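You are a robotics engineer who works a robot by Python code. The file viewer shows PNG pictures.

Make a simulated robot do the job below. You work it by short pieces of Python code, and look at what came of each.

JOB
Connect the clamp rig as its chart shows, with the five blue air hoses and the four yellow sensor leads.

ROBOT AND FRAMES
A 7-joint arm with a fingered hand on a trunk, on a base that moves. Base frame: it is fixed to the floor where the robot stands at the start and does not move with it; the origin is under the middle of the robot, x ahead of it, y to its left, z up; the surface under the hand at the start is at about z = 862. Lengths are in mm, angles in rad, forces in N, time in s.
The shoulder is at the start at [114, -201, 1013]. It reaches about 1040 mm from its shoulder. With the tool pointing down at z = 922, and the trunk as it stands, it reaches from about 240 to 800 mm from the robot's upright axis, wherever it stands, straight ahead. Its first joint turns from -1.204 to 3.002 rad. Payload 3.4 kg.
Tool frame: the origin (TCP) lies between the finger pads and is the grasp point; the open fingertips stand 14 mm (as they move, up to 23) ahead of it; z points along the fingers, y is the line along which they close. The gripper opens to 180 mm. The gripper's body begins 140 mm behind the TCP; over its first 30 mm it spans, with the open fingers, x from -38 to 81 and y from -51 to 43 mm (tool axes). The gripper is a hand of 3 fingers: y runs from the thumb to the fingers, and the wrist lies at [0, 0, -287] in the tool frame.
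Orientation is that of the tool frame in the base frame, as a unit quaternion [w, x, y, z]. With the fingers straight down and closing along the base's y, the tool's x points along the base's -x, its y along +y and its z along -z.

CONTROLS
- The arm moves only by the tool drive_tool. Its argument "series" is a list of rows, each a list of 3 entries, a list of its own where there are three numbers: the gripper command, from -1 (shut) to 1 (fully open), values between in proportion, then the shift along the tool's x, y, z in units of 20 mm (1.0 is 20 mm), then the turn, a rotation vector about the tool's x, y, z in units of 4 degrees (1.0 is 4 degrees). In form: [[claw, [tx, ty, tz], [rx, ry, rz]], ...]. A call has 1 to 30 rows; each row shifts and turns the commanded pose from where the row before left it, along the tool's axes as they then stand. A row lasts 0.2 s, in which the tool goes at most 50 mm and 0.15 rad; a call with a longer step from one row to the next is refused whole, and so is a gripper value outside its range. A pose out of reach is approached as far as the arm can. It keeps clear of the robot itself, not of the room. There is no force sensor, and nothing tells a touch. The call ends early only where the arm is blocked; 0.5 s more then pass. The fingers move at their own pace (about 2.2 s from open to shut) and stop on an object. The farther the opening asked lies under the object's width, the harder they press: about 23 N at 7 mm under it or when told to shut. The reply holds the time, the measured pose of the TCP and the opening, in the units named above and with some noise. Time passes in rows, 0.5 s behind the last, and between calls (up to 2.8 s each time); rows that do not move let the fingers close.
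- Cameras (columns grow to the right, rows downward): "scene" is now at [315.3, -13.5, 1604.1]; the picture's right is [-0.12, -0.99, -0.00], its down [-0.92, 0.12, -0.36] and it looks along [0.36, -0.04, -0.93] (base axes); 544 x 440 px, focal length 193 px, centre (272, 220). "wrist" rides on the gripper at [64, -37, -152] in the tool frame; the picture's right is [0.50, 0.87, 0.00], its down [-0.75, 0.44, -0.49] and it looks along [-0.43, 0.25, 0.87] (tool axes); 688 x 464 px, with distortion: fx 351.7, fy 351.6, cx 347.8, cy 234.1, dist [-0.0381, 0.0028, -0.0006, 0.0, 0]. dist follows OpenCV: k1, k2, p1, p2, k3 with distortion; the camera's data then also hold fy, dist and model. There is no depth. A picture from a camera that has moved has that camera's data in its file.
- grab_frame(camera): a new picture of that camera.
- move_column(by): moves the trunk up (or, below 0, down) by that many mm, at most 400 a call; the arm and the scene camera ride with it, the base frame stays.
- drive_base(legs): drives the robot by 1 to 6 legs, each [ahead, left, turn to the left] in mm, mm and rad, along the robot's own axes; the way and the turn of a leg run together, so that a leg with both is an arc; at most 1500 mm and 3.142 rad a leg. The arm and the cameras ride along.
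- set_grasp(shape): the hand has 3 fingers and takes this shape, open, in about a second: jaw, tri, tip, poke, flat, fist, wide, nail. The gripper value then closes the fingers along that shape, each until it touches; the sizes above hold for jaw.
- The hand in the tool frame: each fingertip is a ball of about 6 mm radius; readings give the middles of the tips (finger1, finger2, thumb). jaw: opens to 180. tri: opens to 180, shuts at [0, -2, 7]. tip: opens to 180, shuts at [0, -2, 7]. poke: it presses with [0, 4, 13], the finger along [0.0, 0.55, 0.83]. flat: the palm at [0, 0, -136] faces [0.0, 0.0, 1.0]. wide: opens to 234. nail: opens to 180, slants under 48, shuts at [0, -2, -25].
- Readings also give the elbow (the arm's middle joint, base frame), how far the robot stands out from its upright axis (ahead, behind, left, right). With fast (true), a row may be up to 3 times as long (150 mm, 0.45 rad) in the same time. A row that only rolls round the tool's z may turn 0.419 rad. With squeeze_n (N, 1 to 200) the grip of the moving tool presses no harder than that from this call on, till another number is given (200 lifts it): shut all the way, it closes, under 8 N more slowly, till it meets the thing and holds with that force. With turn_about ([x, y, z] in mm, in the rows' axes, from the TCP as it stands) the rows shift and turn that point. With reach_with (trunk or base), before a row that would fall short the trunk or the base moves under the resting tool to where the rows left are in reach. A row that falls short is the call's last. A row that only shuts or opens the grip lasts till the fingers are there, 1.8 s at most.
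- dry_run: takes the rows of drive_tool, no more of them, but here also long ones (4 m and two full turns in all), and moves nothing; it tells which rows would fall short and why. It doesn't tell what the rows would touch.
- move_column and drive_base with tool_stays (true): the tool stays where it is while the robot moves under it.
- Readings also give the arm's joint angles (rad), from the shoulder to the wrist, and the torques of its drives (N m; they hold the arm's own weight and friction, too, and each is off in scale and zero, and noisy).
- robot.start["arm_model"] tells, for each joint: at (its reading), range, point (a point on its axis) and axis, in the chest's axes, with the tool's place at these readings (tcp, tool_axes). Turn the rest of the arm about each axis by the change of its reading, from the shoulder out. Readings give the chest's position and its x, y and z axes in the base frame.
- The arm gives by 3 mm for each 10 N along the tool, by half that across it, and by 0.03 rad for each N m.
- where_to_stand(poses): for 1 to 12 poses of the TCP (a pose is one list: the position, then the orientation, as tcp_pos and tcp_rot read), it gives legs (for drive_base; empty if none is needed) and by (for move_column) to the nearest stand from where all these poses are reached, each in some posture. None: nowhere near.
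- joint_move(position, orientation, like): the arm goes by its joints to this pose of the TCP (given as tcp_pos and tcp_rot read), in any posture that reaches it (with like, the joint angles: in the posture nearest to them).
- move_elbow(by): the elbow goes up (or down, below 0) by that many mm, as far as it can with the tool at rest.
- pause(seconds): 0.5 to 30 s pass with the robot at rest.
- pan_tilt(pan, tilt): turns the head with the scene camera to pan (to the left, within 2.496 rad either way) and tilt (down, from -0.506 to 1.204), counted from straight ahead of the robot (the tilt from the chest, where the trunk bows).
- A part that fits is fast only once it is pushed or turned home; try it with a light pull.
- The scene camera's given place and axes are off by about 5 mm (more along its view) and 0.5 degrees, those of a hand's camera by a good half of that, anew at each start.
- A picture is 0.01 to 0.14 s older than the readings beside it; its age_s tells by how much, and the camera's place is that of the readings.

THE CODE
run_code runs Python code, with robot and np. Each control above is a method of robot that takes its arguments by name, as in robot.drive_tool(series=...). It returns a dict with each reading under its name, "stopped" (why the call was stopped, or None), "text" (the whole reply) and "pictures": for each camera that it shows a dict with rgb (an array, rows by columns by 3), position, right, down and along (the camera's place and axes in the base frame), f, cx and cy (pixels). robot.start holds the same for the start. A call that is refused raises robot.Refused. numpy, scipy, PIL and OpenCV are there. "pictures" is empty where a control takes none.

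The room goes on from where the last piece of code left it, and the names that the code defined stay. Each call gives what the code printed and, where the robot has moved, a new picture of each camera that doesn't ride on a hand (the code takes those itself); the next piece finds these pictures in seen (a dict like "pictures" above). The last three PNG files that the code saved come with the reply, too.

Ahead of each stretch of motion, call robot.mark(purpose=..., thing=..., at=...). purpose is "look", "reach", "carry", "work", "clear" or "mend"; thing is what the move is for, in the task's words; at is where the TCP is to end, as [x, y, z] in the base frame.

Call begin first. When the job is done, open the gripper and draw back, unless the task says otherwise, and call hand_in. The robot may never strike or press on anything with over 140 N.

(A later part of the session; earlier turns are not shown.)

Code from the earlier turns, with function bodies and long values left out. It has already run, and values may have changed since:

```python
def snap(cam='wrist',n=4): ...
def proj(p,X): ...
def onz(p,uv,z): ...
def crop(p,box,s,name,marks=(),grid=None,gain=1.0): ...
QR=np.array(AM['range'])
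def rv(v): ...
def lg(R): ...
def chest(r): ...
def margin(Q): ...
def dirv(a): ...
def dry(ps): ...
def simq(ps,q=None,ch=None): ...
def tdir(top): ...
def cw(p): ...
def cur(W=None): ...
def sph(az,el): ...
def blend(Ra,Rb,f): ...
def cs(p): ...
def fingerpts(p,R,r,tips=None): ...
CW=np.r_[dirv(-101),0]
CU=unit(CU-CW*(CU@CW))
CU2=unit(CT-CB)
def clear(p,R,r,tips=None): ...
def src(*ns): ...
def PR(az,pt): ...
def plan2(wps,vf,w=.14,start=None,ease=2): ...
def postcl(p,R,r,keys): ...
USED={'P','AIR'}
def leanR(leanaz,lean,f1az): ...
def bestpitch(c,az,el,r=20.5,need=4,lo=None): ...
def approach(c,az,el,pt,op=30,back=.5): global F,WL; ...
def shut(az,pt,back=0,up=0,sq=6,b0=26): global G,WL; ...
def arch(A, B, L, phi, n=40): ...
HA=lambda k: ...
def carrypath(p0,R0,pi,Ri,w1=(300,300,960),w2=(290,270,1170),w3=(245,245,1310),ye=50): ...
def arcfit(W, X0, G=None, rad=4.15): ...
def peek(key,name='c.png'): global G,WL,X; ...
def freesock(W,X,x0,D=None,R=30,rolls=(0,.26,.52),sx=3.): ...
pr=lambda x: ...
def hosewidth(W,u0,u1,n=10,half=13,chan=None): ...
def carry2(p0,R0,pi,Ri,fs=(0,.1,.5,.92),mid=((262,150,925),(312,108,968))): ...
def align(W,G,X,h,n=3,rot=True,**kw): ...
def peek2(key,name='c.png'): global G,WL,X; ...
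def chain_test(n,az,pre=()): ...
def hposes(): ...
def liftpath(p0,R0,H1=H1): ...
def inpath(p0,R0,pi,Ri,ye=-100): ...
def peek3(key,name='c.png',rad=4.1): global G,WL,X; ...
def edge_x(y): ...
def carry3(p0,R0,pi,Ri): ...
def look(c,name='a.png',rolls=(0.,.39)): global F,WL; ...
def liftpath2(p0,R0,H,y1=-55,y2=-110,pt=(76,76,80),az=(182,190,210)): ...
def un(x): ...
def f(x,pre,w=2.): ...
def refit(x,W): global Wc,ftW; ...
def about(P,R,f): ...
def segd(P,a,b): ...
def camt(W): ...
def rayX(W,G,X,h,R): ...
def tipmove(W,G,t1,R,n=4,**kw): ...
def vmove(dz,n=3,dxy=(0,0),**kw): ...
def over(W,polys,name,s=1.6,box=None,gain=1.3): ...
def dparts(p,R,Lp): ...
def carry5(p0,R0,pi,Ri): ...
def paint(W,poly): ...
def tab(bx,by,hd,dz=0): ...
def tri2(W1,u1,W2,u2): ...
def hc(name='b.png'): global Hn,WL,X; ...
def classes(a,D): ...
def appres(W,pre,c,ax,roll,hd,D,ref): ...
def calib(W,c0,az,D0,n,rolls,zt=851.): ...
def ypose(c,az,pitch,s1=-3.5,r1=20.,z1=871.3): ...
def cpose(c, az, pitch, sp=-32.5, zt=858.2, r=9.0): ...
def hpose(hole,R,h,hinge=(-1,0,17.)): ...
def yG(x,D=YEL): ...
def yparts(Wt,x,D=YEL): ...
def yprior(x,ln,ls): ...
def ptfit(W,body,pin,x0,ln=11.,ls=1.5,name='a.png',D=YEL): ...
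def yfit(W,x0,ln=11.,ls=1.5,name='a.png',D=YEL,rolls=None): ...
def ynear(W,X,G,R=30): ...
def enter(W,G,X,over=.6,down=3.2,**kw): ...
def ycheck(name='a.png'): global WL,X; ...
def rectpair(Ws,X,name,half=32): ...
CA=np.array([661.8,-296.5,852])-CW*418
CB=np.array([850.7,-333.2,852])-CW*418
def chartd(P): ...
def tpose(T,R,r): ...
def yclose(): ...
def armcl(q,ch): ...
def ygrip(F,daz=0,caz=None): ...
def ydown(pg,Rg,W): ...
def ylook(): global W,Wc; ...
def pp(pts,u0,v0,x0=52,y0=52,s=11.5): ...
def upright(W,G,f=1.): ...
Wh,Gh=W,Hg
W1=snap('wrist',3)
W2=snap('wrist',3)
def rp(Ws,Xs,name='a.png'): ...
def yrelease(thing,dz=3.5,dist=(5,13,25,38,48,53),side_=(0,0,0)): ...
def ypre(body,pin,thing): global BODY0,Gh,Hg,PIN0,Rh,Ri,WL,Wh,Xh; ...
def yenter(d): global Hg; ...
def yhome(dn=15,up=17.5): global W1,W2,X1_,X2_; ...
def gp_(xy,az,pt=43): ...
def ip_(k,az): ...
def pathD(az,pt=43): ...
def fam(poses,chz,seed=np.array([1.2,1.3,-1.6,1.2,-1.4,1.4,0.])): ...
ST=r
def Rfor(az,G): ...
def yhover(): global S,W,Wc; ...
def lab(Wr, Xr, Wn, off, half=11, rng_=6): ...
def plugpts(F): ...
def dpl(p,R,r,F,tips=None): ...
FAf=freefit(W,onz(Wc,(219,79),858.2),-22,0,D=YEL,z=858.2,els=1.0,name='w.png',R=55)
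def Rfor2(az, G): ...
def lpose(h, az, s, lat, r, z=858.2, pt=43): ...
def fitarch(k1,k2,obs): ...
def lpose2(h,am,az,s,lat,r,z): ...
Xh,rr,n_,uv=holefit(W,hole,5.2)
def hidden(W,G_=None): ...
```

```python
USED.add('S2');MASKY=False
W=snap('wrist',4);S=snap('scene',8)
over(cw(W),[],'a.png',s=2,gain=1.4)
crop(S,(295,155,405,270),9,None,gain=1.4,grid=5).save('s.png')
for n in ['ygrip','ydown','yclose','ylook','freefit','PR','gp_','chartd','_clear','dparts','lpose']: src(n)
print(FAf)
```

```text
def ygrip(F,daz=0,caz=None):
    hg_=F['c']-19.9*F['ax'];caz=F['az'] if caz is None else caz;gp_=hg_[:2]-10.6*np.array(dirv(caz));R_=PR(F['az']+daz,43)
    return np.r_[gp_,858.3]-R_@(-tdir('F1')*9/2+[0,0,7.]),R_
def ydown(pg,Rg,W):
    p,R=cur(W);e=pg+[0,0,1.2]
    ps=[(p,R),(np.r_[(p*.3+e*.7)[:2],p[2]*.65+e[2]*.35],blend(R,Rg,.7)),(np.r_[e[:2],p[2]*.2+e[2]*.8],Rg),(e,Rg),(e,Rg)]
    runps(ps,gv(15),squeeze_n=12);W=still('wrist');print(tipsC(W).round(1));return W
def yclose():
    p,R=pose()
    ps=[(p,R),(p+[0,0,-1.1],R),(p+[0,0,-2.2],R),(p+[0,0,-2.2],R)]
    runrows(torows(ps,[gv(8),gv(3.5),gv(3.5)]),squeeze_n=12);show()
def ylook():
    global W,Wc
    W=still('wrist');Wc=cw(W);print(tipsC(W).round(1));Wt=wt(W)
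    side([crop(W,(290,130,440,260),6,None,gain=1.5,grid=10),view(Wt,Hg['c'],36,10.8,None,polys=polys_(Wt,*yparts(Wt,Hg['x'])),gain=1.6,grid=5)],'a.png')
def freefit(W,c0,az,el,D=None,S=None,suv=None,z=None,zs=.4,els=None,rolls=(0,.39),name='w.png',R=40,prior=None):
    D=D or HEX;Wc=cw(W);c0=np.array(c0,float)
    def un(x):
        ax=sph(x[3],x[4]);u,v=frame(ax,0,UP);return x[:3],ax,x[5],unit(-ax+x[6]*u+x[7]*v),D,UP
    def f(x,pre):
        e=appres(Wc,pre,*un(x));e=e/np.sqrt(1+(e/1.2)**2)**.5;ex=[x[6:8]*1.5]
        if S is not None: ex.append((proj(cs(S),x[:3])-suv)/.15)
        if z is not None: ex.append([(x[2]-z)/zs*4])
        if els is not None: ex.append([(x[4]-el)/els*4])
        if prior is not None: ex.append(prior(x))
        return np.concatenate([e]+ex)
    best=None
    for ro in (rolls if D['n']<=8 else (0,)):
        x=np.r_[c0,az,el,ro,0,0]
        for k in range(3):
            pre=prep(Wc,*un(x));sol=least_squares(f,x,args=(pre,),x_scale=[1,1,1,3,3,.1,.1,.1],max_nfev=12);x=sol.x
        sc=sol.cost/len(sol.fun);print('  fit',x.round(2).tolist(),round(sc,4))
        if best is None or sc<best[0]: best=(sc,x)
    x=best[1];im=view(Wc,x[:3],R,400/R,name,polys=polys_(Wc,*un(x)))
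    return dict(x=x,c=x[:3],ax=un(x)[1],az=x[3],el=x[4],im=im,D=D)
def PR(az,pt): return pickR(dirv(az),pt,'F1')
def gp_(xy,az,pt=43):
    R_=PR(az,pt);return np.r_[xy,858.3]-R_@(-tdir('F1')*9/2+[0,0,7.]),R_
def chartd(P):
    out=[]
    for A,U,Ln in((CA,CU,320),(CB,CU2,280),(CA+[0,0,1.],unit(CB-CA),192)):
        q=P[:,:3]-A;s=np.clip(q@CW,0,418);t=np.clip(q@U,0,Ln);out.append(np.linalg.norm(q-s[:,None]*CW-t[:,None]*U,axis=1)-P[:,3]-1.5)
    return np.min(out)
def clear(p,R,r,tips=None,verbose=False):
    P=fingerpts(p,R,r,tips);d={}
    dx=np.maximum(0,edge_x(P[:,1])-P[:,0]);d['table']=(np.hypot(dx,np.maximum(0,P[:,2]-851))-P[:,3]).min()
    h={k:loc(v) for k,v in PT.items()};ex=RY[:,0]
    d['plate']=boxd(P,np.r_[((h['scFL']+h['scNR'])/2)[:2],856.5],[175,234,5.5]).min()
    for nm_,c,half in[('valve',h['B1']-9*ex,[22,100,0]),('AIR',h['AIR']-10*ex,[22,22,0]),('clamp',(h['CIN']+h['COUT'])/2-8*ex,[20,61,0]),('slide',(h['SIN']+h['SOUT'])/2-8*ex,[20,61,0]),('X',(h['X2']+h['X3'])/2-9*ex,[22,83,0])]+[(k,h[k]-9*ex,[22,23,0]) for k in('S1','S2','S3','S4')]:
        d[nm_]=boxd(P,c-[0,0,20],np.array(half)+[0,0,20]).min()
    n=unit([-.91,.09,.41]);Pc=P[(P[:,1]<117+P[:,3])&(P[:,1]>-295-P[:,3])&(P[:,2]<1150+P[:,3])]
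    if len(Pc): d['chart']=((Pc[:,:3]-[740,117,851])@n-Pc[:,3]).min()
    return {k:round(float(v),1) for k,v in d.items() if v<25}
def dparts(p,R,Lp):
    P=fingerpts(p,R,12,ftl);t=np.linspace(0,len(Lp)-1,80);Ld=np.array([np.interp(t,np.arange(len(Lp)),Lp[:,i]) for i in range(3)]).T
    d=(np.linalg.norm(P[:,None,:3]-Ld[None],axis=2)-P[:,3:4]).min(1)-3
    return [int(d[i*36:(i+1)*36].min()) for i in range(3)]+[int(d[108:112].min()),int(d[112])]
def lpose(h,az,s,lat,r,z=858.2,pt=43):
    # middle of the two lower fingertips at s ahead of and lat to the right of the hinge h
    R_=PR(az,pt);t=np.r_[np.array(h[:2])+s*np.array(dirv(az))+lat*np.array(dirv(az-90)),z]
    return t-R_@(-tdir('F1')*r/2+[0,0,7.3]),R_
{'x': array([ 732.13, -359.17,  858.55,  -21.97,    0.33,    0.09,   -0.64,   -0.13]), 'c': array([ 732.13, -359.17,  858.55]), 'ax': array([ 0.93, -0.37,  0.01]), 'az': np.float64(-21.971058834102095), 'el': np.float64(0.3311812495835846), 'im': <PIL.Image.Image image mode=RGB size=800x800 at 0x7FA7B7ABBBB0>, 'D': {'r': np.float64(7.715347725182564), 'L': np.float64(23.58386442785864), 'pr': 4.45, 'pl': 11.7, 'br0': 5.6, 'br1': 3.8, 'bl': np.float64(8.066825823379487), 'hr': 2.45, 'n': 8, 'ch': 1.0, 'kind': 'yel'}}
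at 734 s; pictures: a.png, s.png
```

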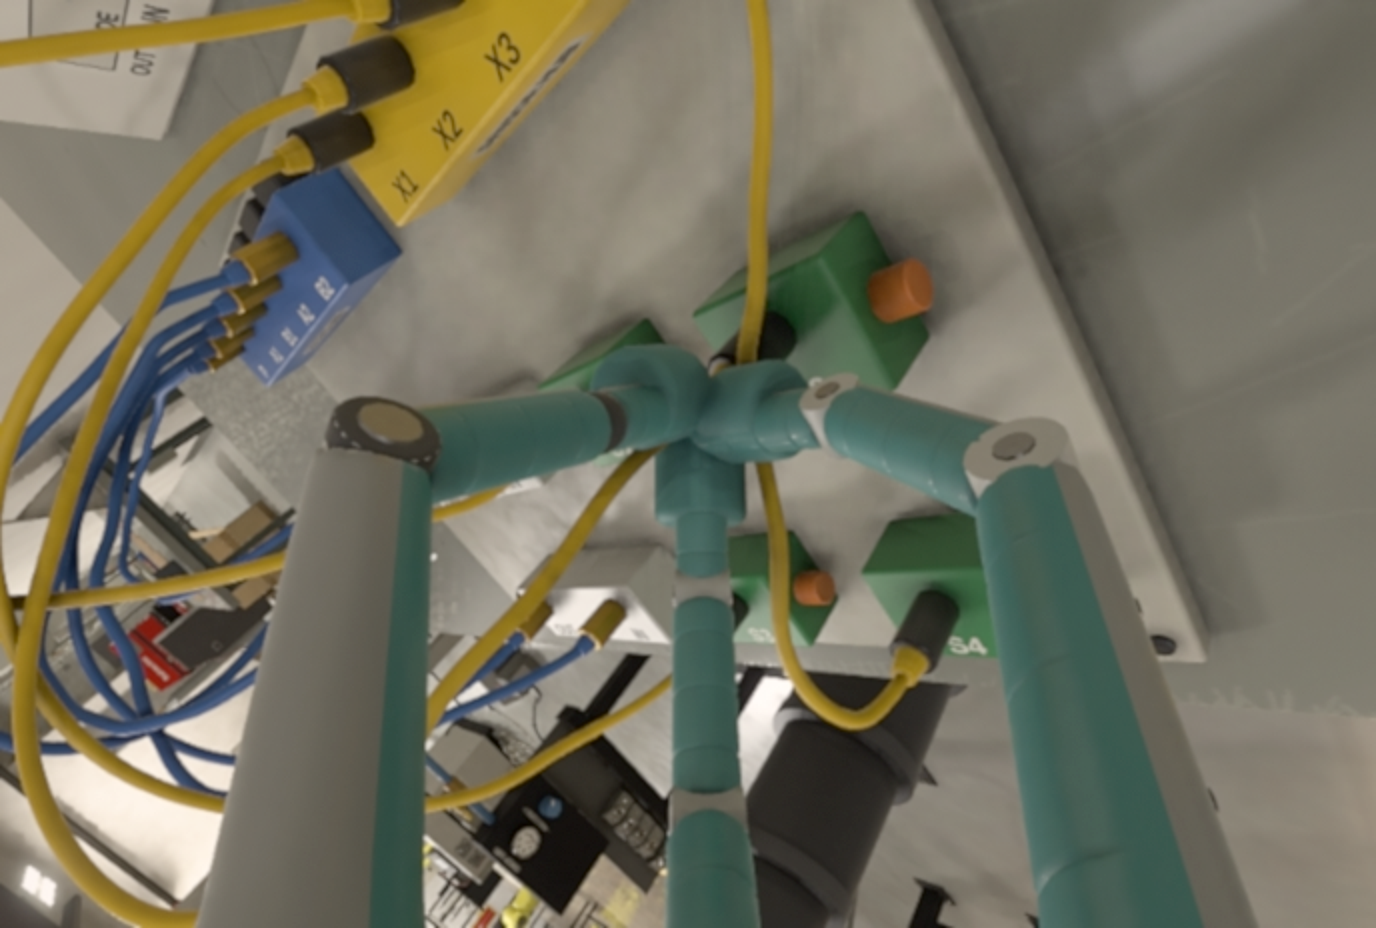

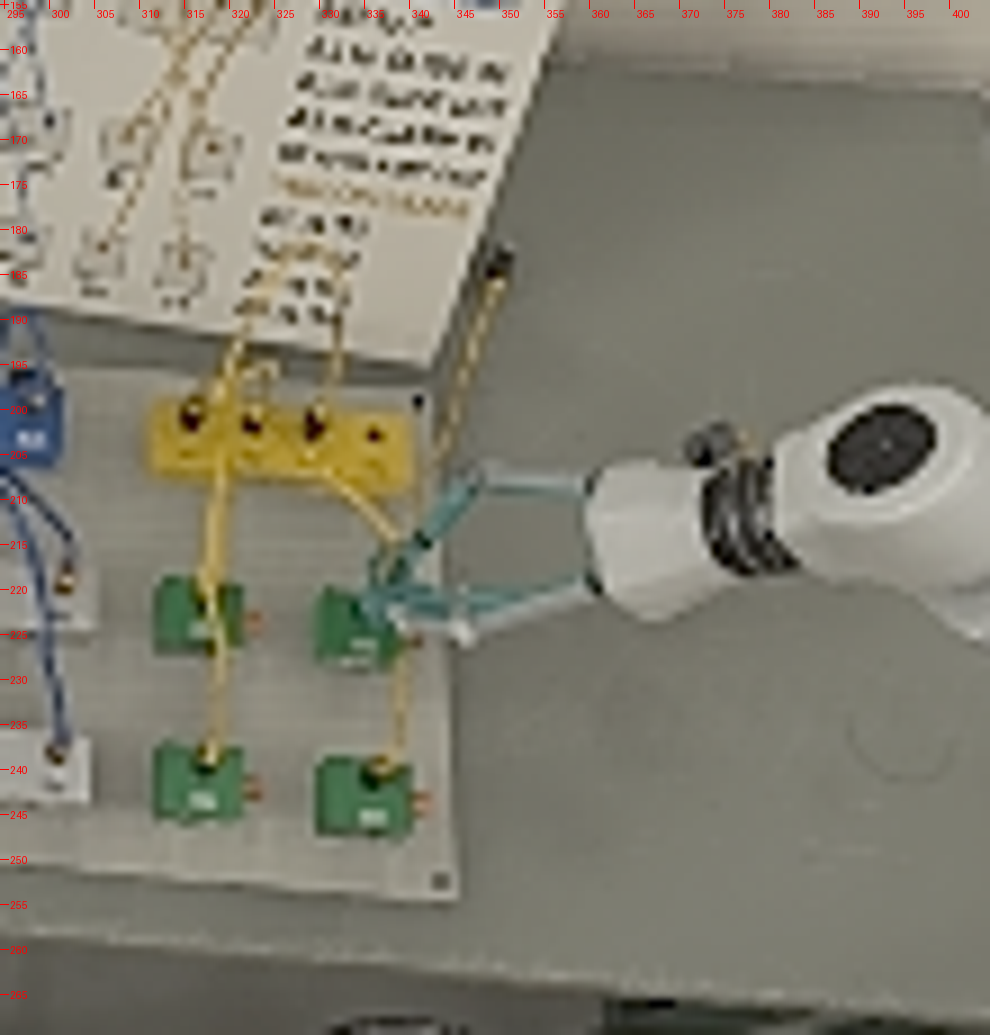

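```python
yrelease('yellow sensor lead X1-S2',dz=4.5,dist=(5,13,25,40,54,62),side_=(0,-10,0))
W=snap('wrist',4);S=snap('scene',8)
over(cw(W),[],'a.png',s=2,gain=1.4)
crop(S,(295,155,405,270),9,None,gain=1.4,grid=5).save('s.png')
```

```text
t 736.5 tcp [452.7, -269.2, 987.8] open 23.4 tips [[16.1, 9.0, 6.8], [-15.8, 8.8, 7.0], [0.5, -18.3, 6.6]] 
  q [1.1, 1.836, -1.583, 1.707, -0.784, 1.051, -0.724] tq [4.63, 10.64, 9.6, -1.09, 0.85, 0.38, -0.1] elbow [74.0, -438.5, 1344.9] stop None
  rows 9 err [-1.13  0.47  3.73] [ 0.14 -0.14  0.04]
at 737 s; pictures: scene, a.png, s.png
```

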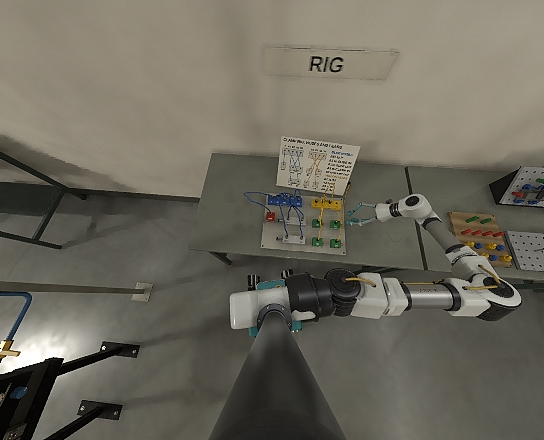

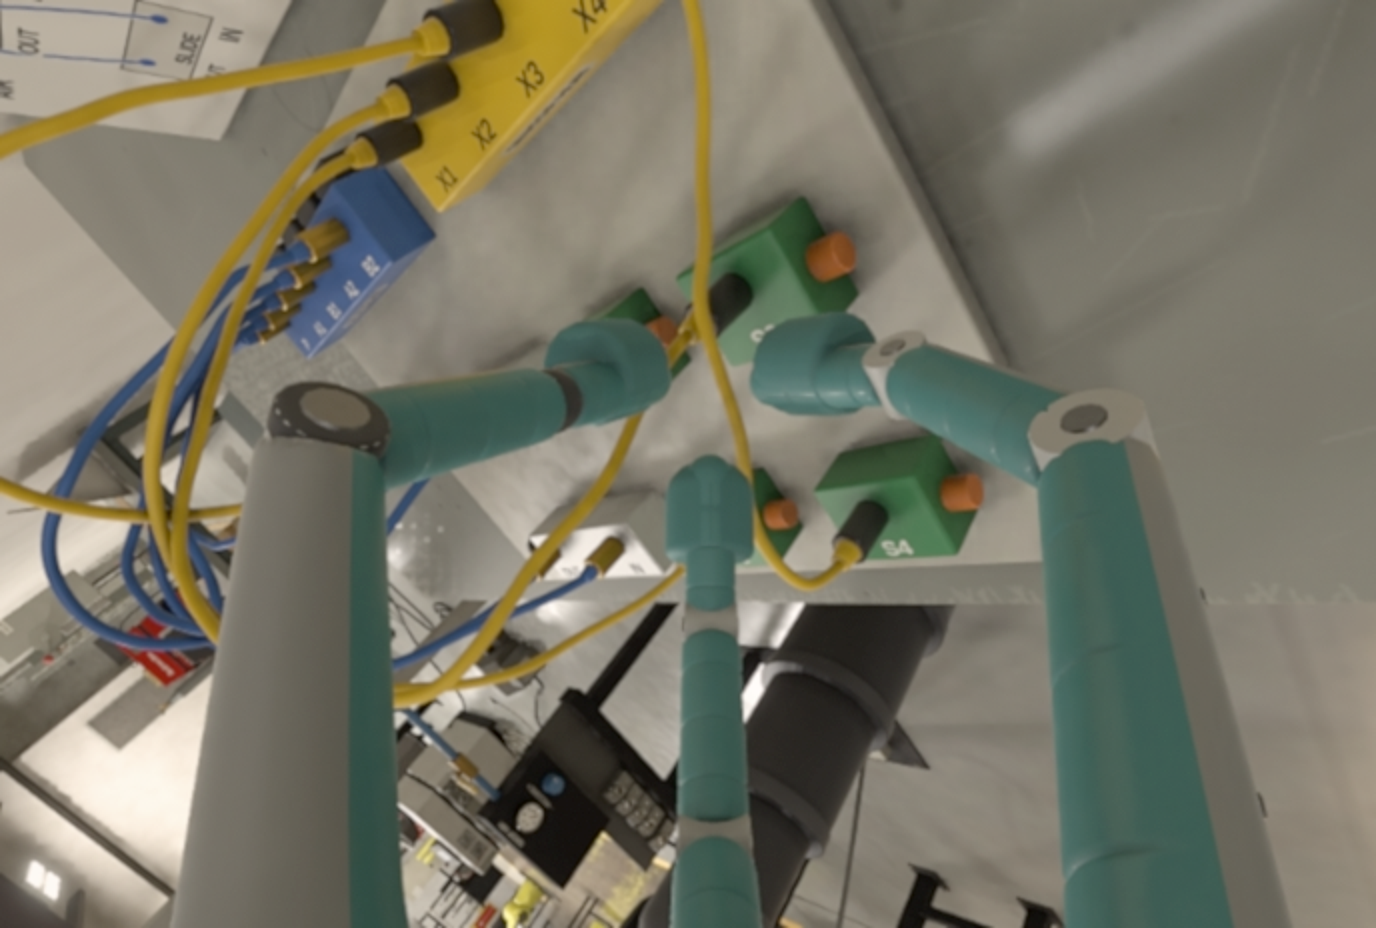

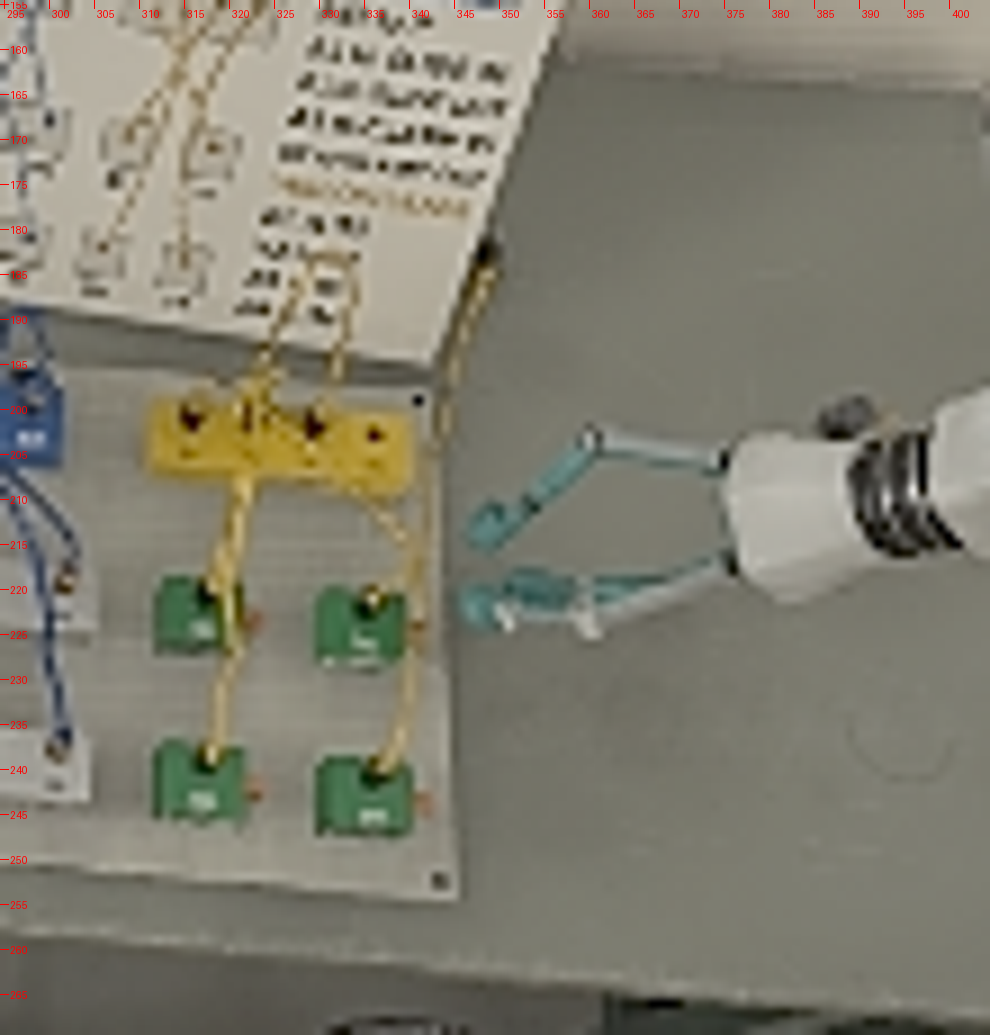

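```python
S=snap('scene',16)
crop(S,(335,170,365,210),24,None,gain=1.4,grid=5).save('s.png')
Sc=cs(S)
for uv in [(348.6,182.3),(347.3,186.3),(345.2,191),(343.8,196),(343,200)]: print(uv,onz(Sc,uv,858))
print(proj(Sc,FAf['c']),CA,CB,CW,CU,CU2)
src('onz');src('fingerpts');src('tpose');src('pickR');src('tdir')
```

```text
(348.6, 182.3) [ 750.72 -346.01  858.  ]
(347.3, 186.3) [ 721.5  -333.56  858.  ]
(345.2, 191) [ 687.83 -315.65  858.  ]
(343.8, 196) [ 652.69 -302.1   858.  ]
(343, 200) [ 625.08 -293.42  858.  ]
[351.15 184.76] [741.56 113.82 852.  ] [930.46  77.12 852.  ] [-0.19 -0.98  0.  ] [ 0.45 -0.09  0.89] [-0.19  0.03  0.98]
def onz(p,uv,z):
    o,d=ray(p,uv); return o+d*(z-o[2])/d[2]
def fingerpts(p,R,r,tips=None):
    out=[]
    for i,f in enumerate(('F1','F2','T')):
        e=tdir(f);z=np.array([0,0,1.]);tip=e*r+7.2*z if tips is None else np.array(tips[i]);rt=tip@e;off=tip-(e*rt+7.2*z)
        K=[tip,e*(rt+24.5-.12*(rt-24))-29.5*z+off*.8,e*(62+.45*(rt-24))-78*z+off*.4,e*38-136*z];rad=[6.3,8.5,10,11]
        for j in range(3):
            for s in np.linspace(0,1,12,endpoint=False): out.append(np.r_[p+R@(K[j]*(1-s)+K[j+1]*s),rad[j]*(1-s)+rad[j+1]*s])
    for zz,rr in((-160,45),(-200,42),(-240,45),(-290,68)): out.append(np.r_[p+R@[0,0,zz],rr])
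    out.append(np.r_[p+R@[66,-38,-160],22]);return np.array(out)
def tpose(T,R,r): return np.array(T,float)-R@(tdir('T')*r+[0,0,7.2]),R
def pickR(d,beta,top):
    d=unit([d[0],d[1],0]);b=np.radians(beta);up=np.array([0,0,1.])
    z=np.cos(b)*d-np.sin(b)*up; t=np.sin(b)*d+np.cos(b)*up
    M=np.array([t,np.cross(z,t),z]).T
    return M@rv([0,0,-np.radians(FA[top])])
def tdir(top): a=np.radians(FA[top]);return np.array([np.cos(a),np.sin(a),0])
at 737 s; pictures: s.png
```

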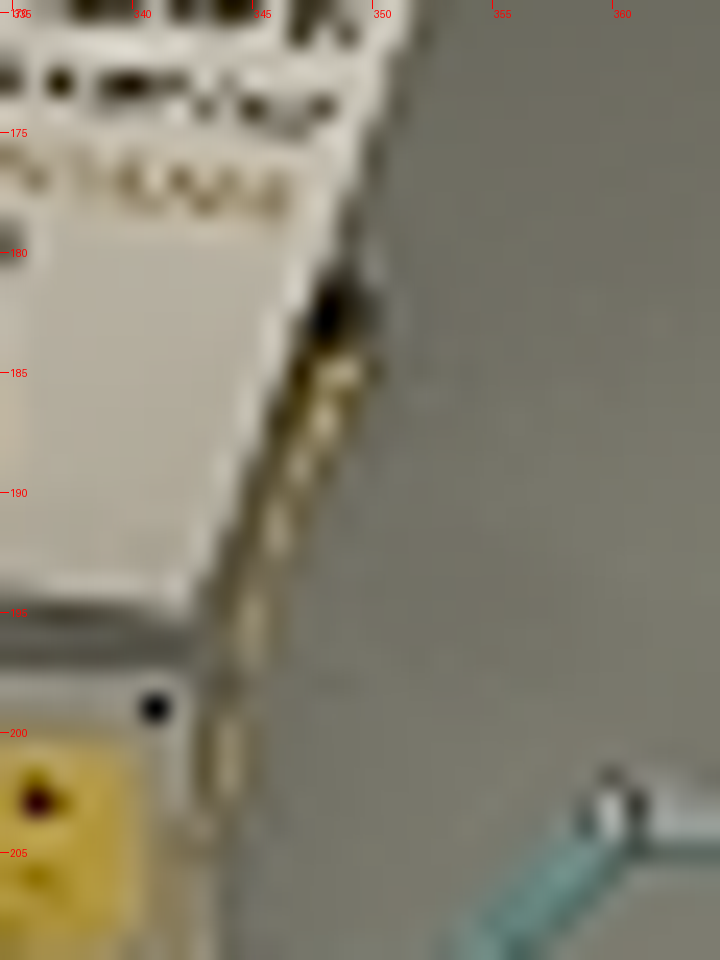

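```python
c=np.array([748,-347,858.2]);azp=-20
Fg=dict(c=c,ax=sph(azp,0),az=azp)
for daz in (0,5,10,15,20,25,30):
    pg,Rg=ygrip(Fg,daz,-22);P=fingerpts(pg,Rg,9)
    print(daz,pg.round(0),clear(pg,Rg,9),[round(chartd(P[i*36:(i+1)*36]),1) for i in range(3)],round(chartd(P[108:112]),1),round(chartd(P[112:]),1))
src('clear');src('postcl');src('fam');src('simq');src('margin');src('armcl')
```

```text
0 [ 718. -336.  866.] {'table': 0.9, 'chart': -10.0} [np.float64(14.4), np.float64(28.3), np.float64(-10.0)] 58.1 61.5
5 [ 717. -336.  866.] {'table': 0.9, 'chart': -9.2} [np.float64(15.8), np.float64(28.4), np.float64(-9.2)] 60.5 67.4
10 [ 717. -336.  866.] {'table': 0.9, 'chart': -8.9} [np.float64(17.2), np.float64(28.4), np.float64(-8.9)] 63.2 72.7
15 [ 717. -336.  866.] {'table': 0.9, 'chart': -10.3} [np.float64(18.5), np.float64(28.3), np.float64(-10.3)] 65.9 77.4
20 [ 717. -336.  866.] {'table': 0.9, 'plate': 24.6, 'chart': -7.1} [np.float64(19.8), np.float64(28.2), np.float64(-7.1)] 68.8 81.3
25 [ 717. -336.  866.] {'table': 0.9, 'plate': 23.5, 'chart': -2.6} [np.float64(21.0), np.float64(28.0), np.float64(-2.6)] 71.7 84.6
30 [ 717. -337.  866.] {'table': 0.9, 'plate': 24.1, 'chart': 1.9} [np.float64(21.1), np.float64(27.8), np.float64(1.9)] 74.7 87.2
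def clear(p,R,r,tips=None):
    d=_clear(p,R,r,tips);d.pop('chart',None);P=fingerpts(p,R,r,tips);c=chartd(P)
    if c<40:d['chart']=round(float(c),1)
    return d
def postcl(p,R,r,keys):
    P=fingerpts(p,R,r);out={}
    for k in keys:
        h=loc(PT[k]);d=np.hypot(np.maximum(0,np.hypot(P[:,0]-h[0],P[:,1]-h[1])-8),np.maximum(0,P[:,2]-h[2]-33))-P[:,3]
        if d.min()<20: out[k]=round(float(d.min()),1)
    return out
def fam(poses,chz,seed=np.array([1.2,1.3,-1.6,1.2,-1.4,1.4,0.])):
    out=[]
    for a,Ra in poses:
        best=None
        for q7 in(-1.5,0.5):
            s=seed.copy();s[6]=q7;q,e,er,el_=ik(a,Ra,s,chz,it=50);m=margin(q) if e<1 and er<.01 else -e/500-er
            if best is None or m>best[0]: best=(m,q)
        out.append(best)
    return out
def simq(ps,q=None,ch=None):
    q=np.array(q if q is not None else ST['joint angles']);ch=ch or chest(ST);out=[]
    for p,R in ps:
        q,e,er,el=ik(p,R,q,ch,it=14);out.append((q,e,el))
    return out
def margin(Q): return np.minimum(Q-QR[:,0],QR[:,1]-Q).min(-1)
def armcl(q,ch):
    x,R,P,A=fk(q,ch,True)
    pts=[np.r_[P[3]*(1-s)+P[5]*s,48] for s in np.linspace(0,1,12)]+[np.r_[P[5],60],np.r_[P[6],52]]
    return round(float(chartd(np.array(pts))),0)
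at 737 s; pictures: none, as the robot has not moved
```

```python
hg=c[:2]-19.9*np.array(dirv(azp));print(hg)
T_=np.r_[hg-8*np.array(dirv(azp))+12*np.array(dirv(azp+90)),858.2]
for pt in (43,50):
  for r in (18,24,32):
    out=[]
    for a in (0,10,15,20,25,30):
        p_,R_=tpose(T_,PR(a,pt),r);d=clear(p_,R_,r);out.append((a,d.get('chart'),d.get('plate')))
    print(pt,r,out)
for dy,a in ((40,-28),(50,-30),(60,-31),(70,-32)):
    h2=hg+dy*np.array(dirv(-114));out=[]
    for daz in (0,5,10):
        pg,Rg=gp_(h2-10.6*np.array(dirv(a)),a+daz);out.append(clear(pg,Rg,13).get('chart'))
    print(dy,h2.round(0),out)
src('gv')
```

```text
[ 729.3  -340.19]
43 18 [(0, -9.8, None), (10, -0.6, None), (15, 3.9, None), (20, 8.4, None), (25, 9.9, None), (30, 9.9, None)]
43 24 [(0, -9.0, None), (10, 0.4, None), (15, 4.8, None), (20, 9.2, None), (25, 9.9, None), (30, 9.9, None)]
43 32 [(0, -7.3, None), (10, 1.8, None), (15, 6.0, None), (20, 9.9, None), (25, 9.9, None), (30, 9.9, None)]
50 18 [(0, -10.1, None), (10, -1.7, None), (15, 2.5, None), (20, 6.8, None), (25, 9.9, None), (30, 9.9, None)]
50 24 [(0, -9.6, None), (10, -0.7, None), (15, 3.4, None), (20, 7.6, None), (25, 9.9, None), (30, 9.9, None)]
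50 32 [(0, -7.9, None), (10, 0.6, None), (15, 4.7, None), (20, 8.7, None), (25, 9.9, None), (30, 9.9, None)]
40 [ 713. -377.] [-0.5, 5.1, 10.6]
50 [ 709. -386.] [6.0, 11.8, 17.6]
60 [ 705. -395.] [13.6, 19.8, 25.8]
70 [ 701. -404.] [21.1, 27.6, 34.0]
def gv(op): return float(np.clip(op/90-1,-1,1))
at 737 s; pictures: none, as the robot has not moved
```

```python
W=snap('wrist',2);p,R=cur(W)
pe,Re=tpose(T_+[-6,-10,35],PR(25,43),30)
wps=[([520,-335,992],blend(R,Re,.3)),([625,-375,960],blend(R,Re,.8)),(pe+[-18,-8,16],Re),(pe,Re)]
ps=plan2(wps,lambda p,f:34 if f<.7 else 18,w=.12,start=(p,R));print(len(ps),pe,dry(ps))
ch=chest(ST)
for (a,Ra),(q,e,el) in zip(ps,simq(ps)): print(a.round(0),clear(a,Ra,24),postcl(a,Ra,24,['S2','S4','X3']),round(float(margin(q)),2),round(e,1),armcl(q,ch),el.round(0))
pg,Rg=gp_(hg+58*np.array(dirv(-114))-10.6*np.array(dirv(-31)),-27)
for q,e,el in simq(ps+[tpose(T_,PR(25,43),30),(pg,blend(Re,Rg,.5)),(pg,Rg)])[-3:]: print(q.round(2),e,margin(q))
```

```text
26 [ 735.37 -357.63  909.08] would fall short: row 23, 24 (row 23: joint 7 at its end (1 is at the shoulder); short by 4.0 mm and 0.017 rad; another posture of the arm reaches the last pose; with reach_with the robot looks for a place from which the rows are in reach)
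fingertips at the last pose, as now bent (base frame): [[751.0, -350.0, 918.0], [741.0, -372.0, 898.0], [728.0, -344.0, 898.0]]
[ 454. -269.  986.] {} {} 0.75 0.0 318.0 [  77. -444. 1344.]
[ 457. -273.  986.] {} {} 0.75 0.0 317.0 [  80. -444. 1344.]
[ 464. -279.  987.] {} {} 0.76 0.0 313.0 [  83. -444. 1343.]
[ 475. -289.  987.] {} {} 0.78 0.0 309.0 [  89. -444. 1341.]
[ 485. -298.  988.] {} {} 0.79 0.0 305.0 [  93. -444. 1339.]
[ 495. -307.  988.] {} {} 0.8 0.0 301.0 [  98. -444. 1337.]
[ 506. -316.  987.] {} {} 0.81 0.0 297.0 [ 101. -444. 1336.]
[ 516. -323.  987.] {} {} 0.82 0.0 293.0 [ 104. -444. 1335.]
[ 526. -330.  986.] {} {} 0.83 0.0 290.0 [ 107. -444. 1333.]
[ 537. -337.  984.] {} {} 0.83 0.0 286.0 [ 109. -444. 1332.]
[ 547. -343.  982.] {} {} 0.84 0.0 283.0 [ 111. -444. 1331.]
[ 557. -348.  980.] {} {} 0.85 0.0 279.0 [ 113. -444. 1330.]
[ 567. -353.  978.] {} {} 0.85 0.0 275.0 [ 115. -444. 1329.]
[ 577. -357.  975.] {} {} 0.86 0.0 271.0 [ 117. -444. 1327.]
[ 588. -360.  971.] {} {} 0.87 0.0 267.0 [ 120. -444. 1325.]
[ 599. -364.  968.] {} {} 0.88 0.0 262.0 [ 123. -443. 1323.]
[ 610. -366.  964.] {} {} 0.73 0.0 255.0 [ 127. -443. 1320.]
[ 623. -369.  960.] {} {} 0.57 0.0 248.0 [ 133. -442. 1315.]
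[ 637. -371.  955.] {} {} 0.39 0.0 239.0 [ 141. -441. 1310.]
[ 654. -371.  949.] {} {} 0.2 0.0 228.0 [ 151. -439. 1303.]
[ 673. -370.  942.] {} {} 0.0 0.0 212.0 [ 165. -436. 1294.]
[ 691. -368.  934.] {} {} 0.0 0.0 197.0 [ 178. -432. 1280.]
[ 707. -365.  927.] {'chart': 35.0} {} 0.0 0.1 183.0 [ 184. -427. 1251.]
[ 722. -362.  919.] {'chart': 30.2} {} 0.0 0.1 169.0 [ 185. -412. 1193.]
[ 731. -359.  913.] {'chart': 26.6} {} 0.0 0.0 158.0 [ 191. -393. 1151.]
[ 735. -358.  909.] {'chart': 24.3} {} 0.0 0.0 153.0 [ 195. -380. 1131.]
[ 0.23  0.95 -0.07  1.02 -1.49  0.87 -3.  ] 0.010131661960487079 0.0
[-0.12  1.17 -0.05  1.38 -1.92  0.5  -2.13] 4.0990372275064023e-13 0.8733368489550282
[ 0.01  0.98  0.01  1.6  -2.7   0.96 -1.32] 1.1368683772161603e-13 0.1606290147181153
at 737 s; pictures: scene
```

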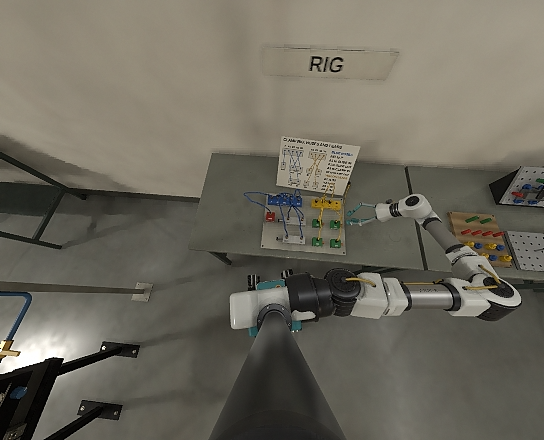

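```python
print(QR)
for (a,Ra),(q,e,el) in list(zip(ps,simq(ps)))[::2]: print(a.round(0),q.round(2),round(e,1),el.round(0))
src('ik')
```

```text
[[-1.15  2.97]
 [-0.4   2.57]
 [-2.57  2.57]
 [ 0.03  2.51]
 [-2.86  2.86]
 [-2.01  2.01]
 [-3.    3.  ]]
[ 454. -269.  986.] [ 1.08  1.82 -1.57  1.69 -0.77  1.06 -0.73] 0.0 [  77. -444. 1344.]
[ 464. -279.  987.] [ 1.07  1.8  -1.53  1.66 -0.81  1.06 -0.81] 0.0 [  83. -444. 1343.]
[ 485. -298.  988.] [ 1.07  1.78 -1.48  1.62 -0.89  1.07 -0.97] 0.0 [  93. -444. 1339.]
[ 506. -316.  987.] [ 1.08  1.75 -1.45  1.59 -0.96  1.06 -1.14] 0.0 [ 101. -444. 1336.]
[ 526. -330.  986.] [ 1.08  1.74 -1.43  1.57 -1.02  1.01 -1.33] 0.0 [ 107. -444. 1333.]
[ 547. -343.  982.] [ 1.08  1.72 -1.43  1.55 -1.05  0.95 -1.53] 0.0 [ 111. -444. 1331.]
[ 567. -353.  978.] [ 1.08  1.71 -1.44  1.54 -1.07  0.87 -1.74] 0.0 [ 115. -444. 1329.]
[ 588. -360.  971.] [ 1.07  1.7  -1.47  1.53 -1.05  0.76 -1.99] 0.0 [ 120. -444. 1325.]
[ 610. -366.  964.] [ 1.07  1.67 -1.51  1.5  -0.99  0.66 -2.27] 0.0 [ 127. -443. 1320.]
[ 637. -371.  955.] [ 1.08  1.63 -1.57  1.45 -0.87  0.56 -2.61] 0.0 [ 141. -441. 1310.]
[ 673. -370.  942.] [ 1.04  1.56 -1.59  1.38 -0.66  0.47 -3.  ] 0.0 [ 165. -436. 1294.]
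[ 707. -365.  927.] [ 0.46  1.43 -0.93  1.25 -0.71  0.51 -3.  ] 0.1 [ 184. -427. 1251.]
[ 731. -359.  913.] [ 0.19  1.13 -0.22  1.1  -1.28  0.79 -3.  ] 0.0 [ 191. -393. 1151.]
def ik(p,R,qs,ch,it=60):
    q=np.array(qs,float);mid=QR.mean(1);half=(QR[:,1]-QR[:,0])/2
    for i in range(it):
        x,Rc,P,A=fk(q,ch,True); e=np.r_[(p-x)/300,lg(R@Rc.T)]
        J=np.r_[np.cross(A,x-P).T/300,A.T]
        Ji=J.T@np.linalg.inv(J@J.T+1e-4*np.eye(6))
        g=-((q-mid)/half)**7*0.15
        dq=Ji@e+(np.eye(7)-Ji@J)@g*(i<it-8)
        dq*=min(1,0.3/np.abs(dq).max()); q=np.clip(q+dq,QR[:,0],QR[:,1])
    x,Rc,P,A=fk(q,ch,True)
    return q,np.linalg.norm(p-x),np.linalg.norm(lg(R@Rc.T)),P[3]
at 737 s; pictures: none, as the robot has not moved
```

```python
ch=chest(ST)
pg,Rg=gp_(hg+58*np.array(dirv(-114))-10.6*np.array(dirv(-31)),-27)
psg=plan2([([520,-335,992],blend(R,Rg,.3)),([625,-385,960],blend(R,Rg,.8)),(pg+[0,0,20],Rg)],lambda p,f:30,w=.12,start=(p,R))
qg=simq(psg)[-1][0];print(qg.round(2),dry(psg)[:80])
cab=np.array([[560,-270,893],[600,-285,872],[625,-293,861],[653,-302,856],[688,-316,855],[721,-334,857],[729,-340,858]],float)
cab=np.array([np.interp(np.linspace(0,6,60),np.arange(7),cab[:,i]) for i in range(3)]).T
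plug=np.array([np.r_[hg+s*np.array(dirv(azp)),858.2] for s in np.arange(8,44,3)])
res=[]
for a in range(-30,41,5):
  for pt in (43,50,57,65,75):
    for ro in range(-60,61,10):
      for r in (18,30):
        R_=PR(a,pt)@rv([0,0,np.radians(ro)]);p_,_=tpose(T_,R_,r);P=fingerpts(p_,R_,r)
        if (P[:,2]-P[:,3]).min()<851.7: continue
        cc=chartd(P)
        if cc<8.5: continue
        dc=(np.linalg.norm(P[:,None,:3]-cab[None],axis=2)-P[:,3:4]).min()-2.5;dp=(np.linalg.norm(P[:,None,:3]-plug[None],axis=2)-P[:,3:4]).min()-7.7
        if dc<2 or dp<3: continue
        res.append((np.degrees(np.linalg.norm(lg(R_@Rg.T))),a,pt,ro,r,cc,dc,dp))
res.sort();print(len(res))
for t in res[:60:2]:
    R_=PR(t[1],t[2])@rv([0,0,np.radians(t[3])]);p_,_=tpose(T_,R_,t[4])
    q,e,el=simq([(pg*(1-f)+p_*f,blend(Rg,R_,f)) for f in np.linspace(0,1,7)],qg)[-1]
    print(np.round(t,1),q.round(2),round(float(margin(q)),2),el.round(0))
```

```text
[ 0.94  1.38 -1.31  1.62 -2.58  0.8  -0.76] every row is in reach
fingertips at the last pose, as now bent (base frame): [[7
0
at 737 s; pictures: scene
```

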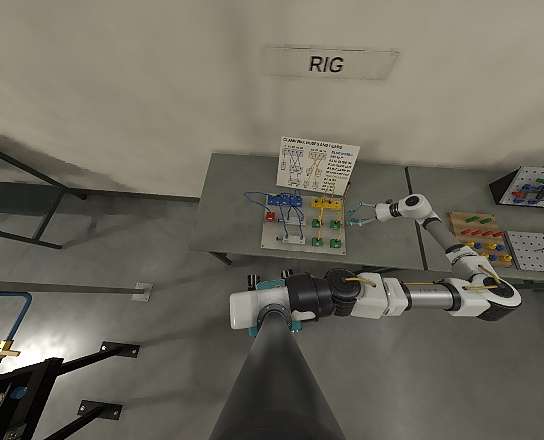

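```python
res=[]
T_=np.r_[hg-4*np.array(dirv(azp))+13*np.array(dirv(azp+90)),858.4]
for a in range(-30,41,5):
  for pt in (35,43,50,57,65,75):
    for ro in range(-60,61,10):
      for r in (18,30):
        R_=PR(a,pt)@rv([0,0,np.radians(ro)]);p_,_=tpose(T_,R_,r);P=fingerpts(p_,R_,r)
        if (P[:,2]-P[:,3]).min()<851.7: continue
        cc=chartd(P)
        if cc<7: continue
        dc=(np.linalg.norm(P[:,None,:3]-cab[None],axis=2)-P[:,3:4]).min()-2.5;dp=(np.linalg.norm(P[:,None,:3]-plug[None],axis=2)-P[:,3:4]).min()-7.7
        res.append((np.degrees(np.linalg.norm(lg(R_@Rg.T))),a,pt,ro,r,cc,dc,dp))
res.sort();print(len(res))
for t in [t for t in res if t[4]==30][:50]:
    R_=PR(t[1],t[2])@rv([0,0,np.radians(t[3])]);p_,_=tpose(T_,R_,t[4])
    q,e,el=simq([(pg*(1-f)+p_*f,blend(Rg,R_,f)) for f in np.linspace(0,1,7)],qg)[-1]
    print(np.round(t,1),q.round(2),round(float(margin(q)),2),el.round(0))
```

```text
117
[42.7 15.  35.   0.  30.   7.3 -0.4  3.7] [ 1.72  1.23 -2.49  1.24 -2.47 -0.25 -1.01] 0.07 [ 276. -395. 1310.]
[47.  20.  43.   0.  30.   9.6  0.2  3.7] [ 0.33  1.19 -0.61  1.1  -1.08  0.54 -3.  ] 0.0 [ 204. -397. 1171.]
[47.5 20.  50.   0.  30.   8.7  1.1  3.7] [ 0.75  1.26 -1.16  1.08 -1.02  0.55 -2.95] 0.05 [ 236. -401. 1217.]
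[47.6 20.  35.   0.  30.   9.6 -1.3  3.7] [ 1.71  1.21 -2.5   1.18 -2.59 -0.35 -0.91] 0.07 [ 286. -389. 1309.]
[ 49.3  15.   43.  -10.   30.    9.5  -0.3   3.7] [ 0.41  1.26 -0.79  1.18 -1.1   0.4  -3.  ] 0.0 [ 204. -406. 1195.]
[ 49.5  15.   35.  -10.   30.    9.6  -2.3   3.7] [ 1.74  1.23 -2.5   1.25 -2.48 -0.24 -1.18] 0.07 [ 276. -395. 1312.]
[ 50.2  15.   50.  -10.   30.    8.1   0.8   3.7] [ 0.83  1.29 -1.26  1.14 -1.13  0.48 -2.92] 0.09 [ 236. -404. 1229.]
[52.  25.  43.   0.  30.   9.6 -0.4  3.7] [ 0.28  1.07 -0.34  1.01 -1.25  0.74 -3.  ] 0.0 [ 209. -377. 1135.]
[52.4 25.  50.   0.  30.   9.6  0.6  3.7] [ 0.64  1.21 -0.94  1.   -1.07  0.67 -3.  ] 0.0 [ 238. -393. 1195.]
[ 52.5  10.   35.  -20.   30.    8.2  -3.3   3.7] [ 1.72  1.27 -2.45  1.3  -2.24 -0.14 -1.57] 0.12 [ 266. -401. 1309.]
[52.6 25.  35.   0.  30.   9.6 -2.1  3.7] [ 0.17  0.82  0.14  0.99 -1.47  0.88 -3.  ] 0.0 [ 194. -332. 1065.]
[53.7 25.  57.   0.  30.   9.6  1.2  3.7] [ 0.89  1.2  -1.22  0.95 -1.14  0.76 -2.95] 0.05 [ 266. -386. 1216.]
[ 54.3  20.   43.  -10.   30.    9.6  -1.1   3.7] [ 0.26  1.12 -0.4   1.1  -1.28  0.62 -3.  ] 0.0 [ 200. -388. 1149.]
[ 54.4  20.   35.  -10.   30.    9.6  -3.    3.7] [ 1.73  1.21 -2.51  1.19 -2.6  -0.34 -1.08] 0.06 [ 286. -390. 1312.]
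[ 55.1  20.   50.  -10.   30.    9.6   0.2   3.7] [ 0.68  1.25 -1.03  1.08 -1.12  0.58 -3.  ] 0.0 [ 235. -399. 1208.]
[56.2 25.  65.   0.  30.   7.8  1.9  3.7] [ 1.03  1.12 -1.28  0.86 -1.3   0.92 -2.85] 0.16 [ 296. -369. 1221.]
[ 56.7  20.   57.  -10.   30.    9.6   1.    3.7] [ 0.92  1.22 -1.26  1.02 -1.21  0.7  -2.96] 0.05 [ 262. -390. 1224.]
[57.  30.  43.   0.  30.   9.6 -1.   3.7] [ 0.33  0.97 -0.19  0.91 -1.37  0.91 -3.  ] 0.0 [ 224. -358. 1113.]
[ 57.2  15.   35.  -20.   30.    9.1  -4.1   3.7] [ 1.75  1.23 -2.5   1.27 -2.48 -0.22 -1.35] 0.06 [ 276. -395. 1314.]
[57.4 30.  50.   0.  30.   9.6  0.   3.7] [ 0.57  1.13 -0.72  0.91 -1.16  0.82 -3.  ] 0.0 [ 245. -380. 1172.]
[57.5 30.  35.   0.  30.   9.6 -2.7  3.7] [ 0.25  0.81  0.15  0.88 -1.47  0.99 -3.  ] 0.0 [ 214. -326. 1067.]
[58.6 30.  57.   0.  30.   9.6  0.8  3.7] [ 0.84  1.15 -1.09  0.88 -1.16  0.85 -3.  ] 0.0 [ 272. -378. 1202.]
[ 59.2  25.   43.  -10.   30.    9.6  -1.7   3.7] [ 0.26  1.   -0.18  1.01 -1.41  0.82 -3.  ] 0.0 [ 208. -366. 1116.]
[ 59.3  25.   35.  -10.   30.    9.6  -3.6   3.7] [ 1.7   1.18 -2.5   1.12 -2.67 -0.46 -1.04] 0.07 [ 295. -383. 1308.]
[ 59.4  20.   65.  -10.   30.    8.2   1.7   3.7] [ 1.05  1.14 -1.31  0.91 -1.35  0.89 -2.87] 0.13 [ 293. -373. 1226.]
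[ 60.   25.   50.  -10.   30.    9.6  -0.4   3.7] [ 0.55  1.17 -0.76  1.   -1.2   0.73 -3.  ] 0.0 [ 236. -389. 1181.]
[60.8 30.  65.   0.  30.   9.6  1.6  3.7] [ 1.03  1.1  -1.26  0.8  -1.27  0.96 -2.98] 0.02 [ 303. -363. 1217.]
[ 61.5  25.   57.  -10.   30.    9.6   0.5   3.7] [ 0.85  1.18 -1.11  0.96 -1.21  0.79 -3.  ] 0.0 [ 265. -384. 1210.]
[ 62.   20.   35.  -20.   30.    9.6  -4.5   3.7] [ 1.75  1.21 -2.52  1.21 -2.6  -0.33 -1.25] 0.05 [ 285. -390. 1314.]
[62.  35.  43.   0.  30.   9.6 -1.6  2.8] [ 0.41  0.93 -0.16  0.8  -1.4   1.03 -3.  ] 0.0 [ 243. -347. 1111.]
[62.4 35.  50.   0.  30.   9.6 -0.5  2.8] [ 0.56  1.04 -0.54  0.81 -1.28  0.97 -3.  ] 0.0 [ 258. -364. 1152.]
[62.5 35.  35.   0.  30.   9.6 -3.2  2.8] [ 0.35  0.8   0.14  0.76 -1.48  1.1  -3.  ] 0.0 [ 238. -321. 1075.]
[63.4 35.  57.   0.  30.   9.6  0.4  2.8] [ 0.8   1.1  -0.95  0.79 -1.21  0.95 -3.  ] 0.0 [ 281. -368. 1189.]
[ 64.   25.   65.  -10.   30.    9.6   1.3   3.7] [ 1.03  1.12 -1.28  0.86 -1.32  0.92 -3.  ] 0.0 [ 298. -368. 1221.]
[ 64.2  30.   35.  -10.   30.    9.6  -4.    3.7] [ 1.65  1.14 -2.48  1.02 -2.71 -0.58 -1.02] 0.08 [ 307. -375. 1302.]
[ 64.2  30.   43.  -10.   30.    9.6  -2.2   2.7] [ 0.32  0.95 -0.12  0.92 -1.44  0.94 -3.  ] 0.0 [ 224. -354. 1107.]
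[ 64.9  30.   50.  -10.   30.    9.6  -1.    1.8] [ 0.5   1.08 -0.54  0.92 -1.31  0.88 -3.  ] 0.0 [ 243. -373. 1156.]
[65.4 35.  65.   0.  30.   9.6  1.2  2.8] [ 1.    1.06 -1.18  0.73 -1.28  1.03 -3.  ] 0.0 [ 310. -355. 1209.]
[ 66.3  30.   57.  -10.   30.    9.6   0.1   1. ] [ 0.78  1.13 -0.96  0.88 -1.25  0.89 -3.  ] 0.0 [ 271. -376. 1194.]
[ 66.8  25.   35.  -20.   30.    9.6  -4.8   3.7] [ 1.72  1.18 -2.51  1.14 -2.68 -0.44 -1.21] 0.06 [ 294. -384. 1311.]
[67.  40.  43.   0.  30.   9.6 -2.  -1. ] [ 0.5   0.9  -0.15  0.68 -1.43  1.14 -3.  ] 0.0 [ 265. -336. 1114.]
[67.3 40.  50.   0.  30.   9.6 -0.8 -1. ] [ 0.62  0.99 -0.51  0.7  -1.32  1.08 -3.  ] 0.0 [ 275. -351. 1148.]
[67.4 40.  35.   0.  30.   9.6 -3.5 -1. ] [ 0.46  0.8   0.1   0.61 -1.48  1.2  -3.  ] 0.0 [ 264. -318. 1090.]
[ 68.2  25.   75.  -10.   30.    7.2   2.    3.2] [ 1.16  0.99 -1.34  0.69 -1.45  1.12 -2.97] 0.03 [ 341. -335. 1226.]
[68.3 40.  57.   0.  30.   9.6  0.  -1. ] [ 0.8   1.04 -0.83  0.7  -1.28  1.06 -3.  ] 0.0 [ 293. -355. 1178.]
[ 68.7  30.   65.  -10.   30.    9.6   0.9   0.2] [ 1.    1.09 -1.19  0.8  -1.32  0.98 -3.  ] 0.0 [ 303. -362. 1212.]
[69.  35.  75.   0.  30.   9.6  2.   2.8] [ 1.16  0.96 -1.31  0.59 -1.41  1.16 -3.  ] 0.0 [ 350. -324. 1221.]
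[ 69.1  35.   35.  -10.   30.    9.6  -4.3   0.3] [ 1.59  1.1  -2.46  0.91 -2.74 -0.72 -1.02] 0.11 [ 320. -365. 1293.]
[ 69.2  35.   43.  -10.   30.    9.6  -2.5  -0.8] [ 0.4   0.91 -0.09  0.82 -1.47  1.06 -3.  ] 0.0 [ 243. -342. 1104.]
[ 69.9  35.   50.  -10.   30.    9.6  -1.4  -1.7] [ 0.54  1.02 -0.45  0.82 -1.36  1.   -3.  ] 0.0 [ 257. -361. 1145.]
at 737 s; pictures: none, as the robot has not moved
```

```python
print(np.degrees(np.linalg.norm(lg(R@Rg.T))))
for f in np.linspace(0,1,6):
    B=blend(R,Rg,f);print(round(f,1),B[:,2].round(2),[round(float((B@tdir(k))[2]),2) for k in('F1','F2','T')])
res=[]
ang=lambda A,B:np.degrees(np.linalg.norm(lg(A@B.T)))
for a in range(10,101,10):
  for pt in (35,43,50,57,65,75):
    for ro in range(-180,180,15):
      for r in (18,30):
        R_=PR(a,pt)@rv([0,0,np.radians(ro)]);p_,_=tpose(T_,R_,r);P=fingerpts(p_,R_,r)
        if (P[:,2]-P[:,3]).min()<851.7: continue
        cc=chartd(P)
        if cc<7: continue
        dc=(np.linalg.norm(P[:,None,:3]-cab[None],axis=2)-P[:,3:4]).min()-2.5;dp=(np.linalg.norm(P[:,None,:3]-plug[None],axis=2)-P[:,3:4]).min()-7.7
        if dc>-1 and dp>1: res.append((ang(R,R_)+ang(R_,Rg),a,pt,ro,r,cc,dc,dp))
res.sort();print(len(res));q0_=np.array(ST['joint angles'])
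for t in res[:40]:
    R_=PR(t[1],t[2])@rv([0,0,np.radians(t[3])]);p_,_=tpose(T_,R_,t[4])
    q,e,el=simq([(p*(1-f)+p_*f,blend(R,R_,f)) for f in np.linspace(0,1,12)],q0_)[-1]
    print(np.round(t,1),q.round(2),round(float(margin(q)),2),round(e,1),el.round(0))
```

```text
105.79875148302658
0.0 [ 0.14  0.58 -0.8 ] [-0.59, 0.26, 0.33]
0.2 [ 0.16  0.36 -0.92] [-0.35, 0.01, 0.34]
0.4 [ 0.23  0.14 -0.96] [-0.06, -0.2, 0.26]
0.6 [ 0.35 -0.07 -0.94] [0.25, -0.34, 0.1]
0.8 [ 0.49 -0.24 -0.84] [0.52, -0.4, -0.12]
1.0 [ 0.65 -0.33 -0.68] [0.73, -0.37, -0.37]
9
[180.8  20.   50.    0.   30.    8.7   1.1   3.7] [ 0.77  1.27 -1.19  1.08 -1.01  0.54 -2.96] 0.04 0.0 [ 237. -401. 1219.]
[182.6  20.   43.    0.   30.    9.6   0.2   3.7] [ 0.37  1.21 -0.69  1.11 -1.01  0.51 -3.  ] 0.0 0.1 [ 206. -400. 1179.]
[197.6  30.   57.    0.   30.    9.6   0.8   3.7] [ 0.84  1.15 -1.1   0.88 -1.15  0.85 -3.  ] 0.0 0.0 [ 272. -378. 1203.]
[198.   30.   65.    0.   30.    9.6   1.6   3.7] [ 1.02  1.1  -1.25  0.8  -1.28  0.97 -2.98] 0.02 0.0 [ 303. -363. 1216.]
[198.2  30.   50.    0.   30.    9.6   0.    3.7] [ 0.6   1.15 -0.8   0.92 -1.11  0.8  -3.  ] 0.0 0.1 [ 246. -383. 1178.]
[206.3  20.   57.  -15.   30.    9.6   0.7   3.7] [ 0.89  1.21 -1.2   1.02 -1.25  0.72 -3.  ] 0.0 0.0 [ 261. -390. 1220.]
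[206.7  20.   50.  -15.   30.    9.6  -0.3   3.7] [ 0.64  1.24 -0.96  1.08 -1.17  0.6  -3.  ] 0.0 0.0 [ 233. -398. 1203.]
[206.9  20.   65.  -15.   30.    9.1   1.4   3.7] [ 1.03  1.14 -1.27  0.91 -1.38  0.9  -2.95] 0.05 0.0 [ 293. -372. 1224.]
[288.4  80.   65.    0.   30.    8.8  -0.8   3. ] [ 1.25  0.53 -1.76  0.03 -0.89  1.56 -3.  ] 0.0 152.5 [ 431. -183. 1195.]
at 737 s; pictures: none, as the robot has not moved
```

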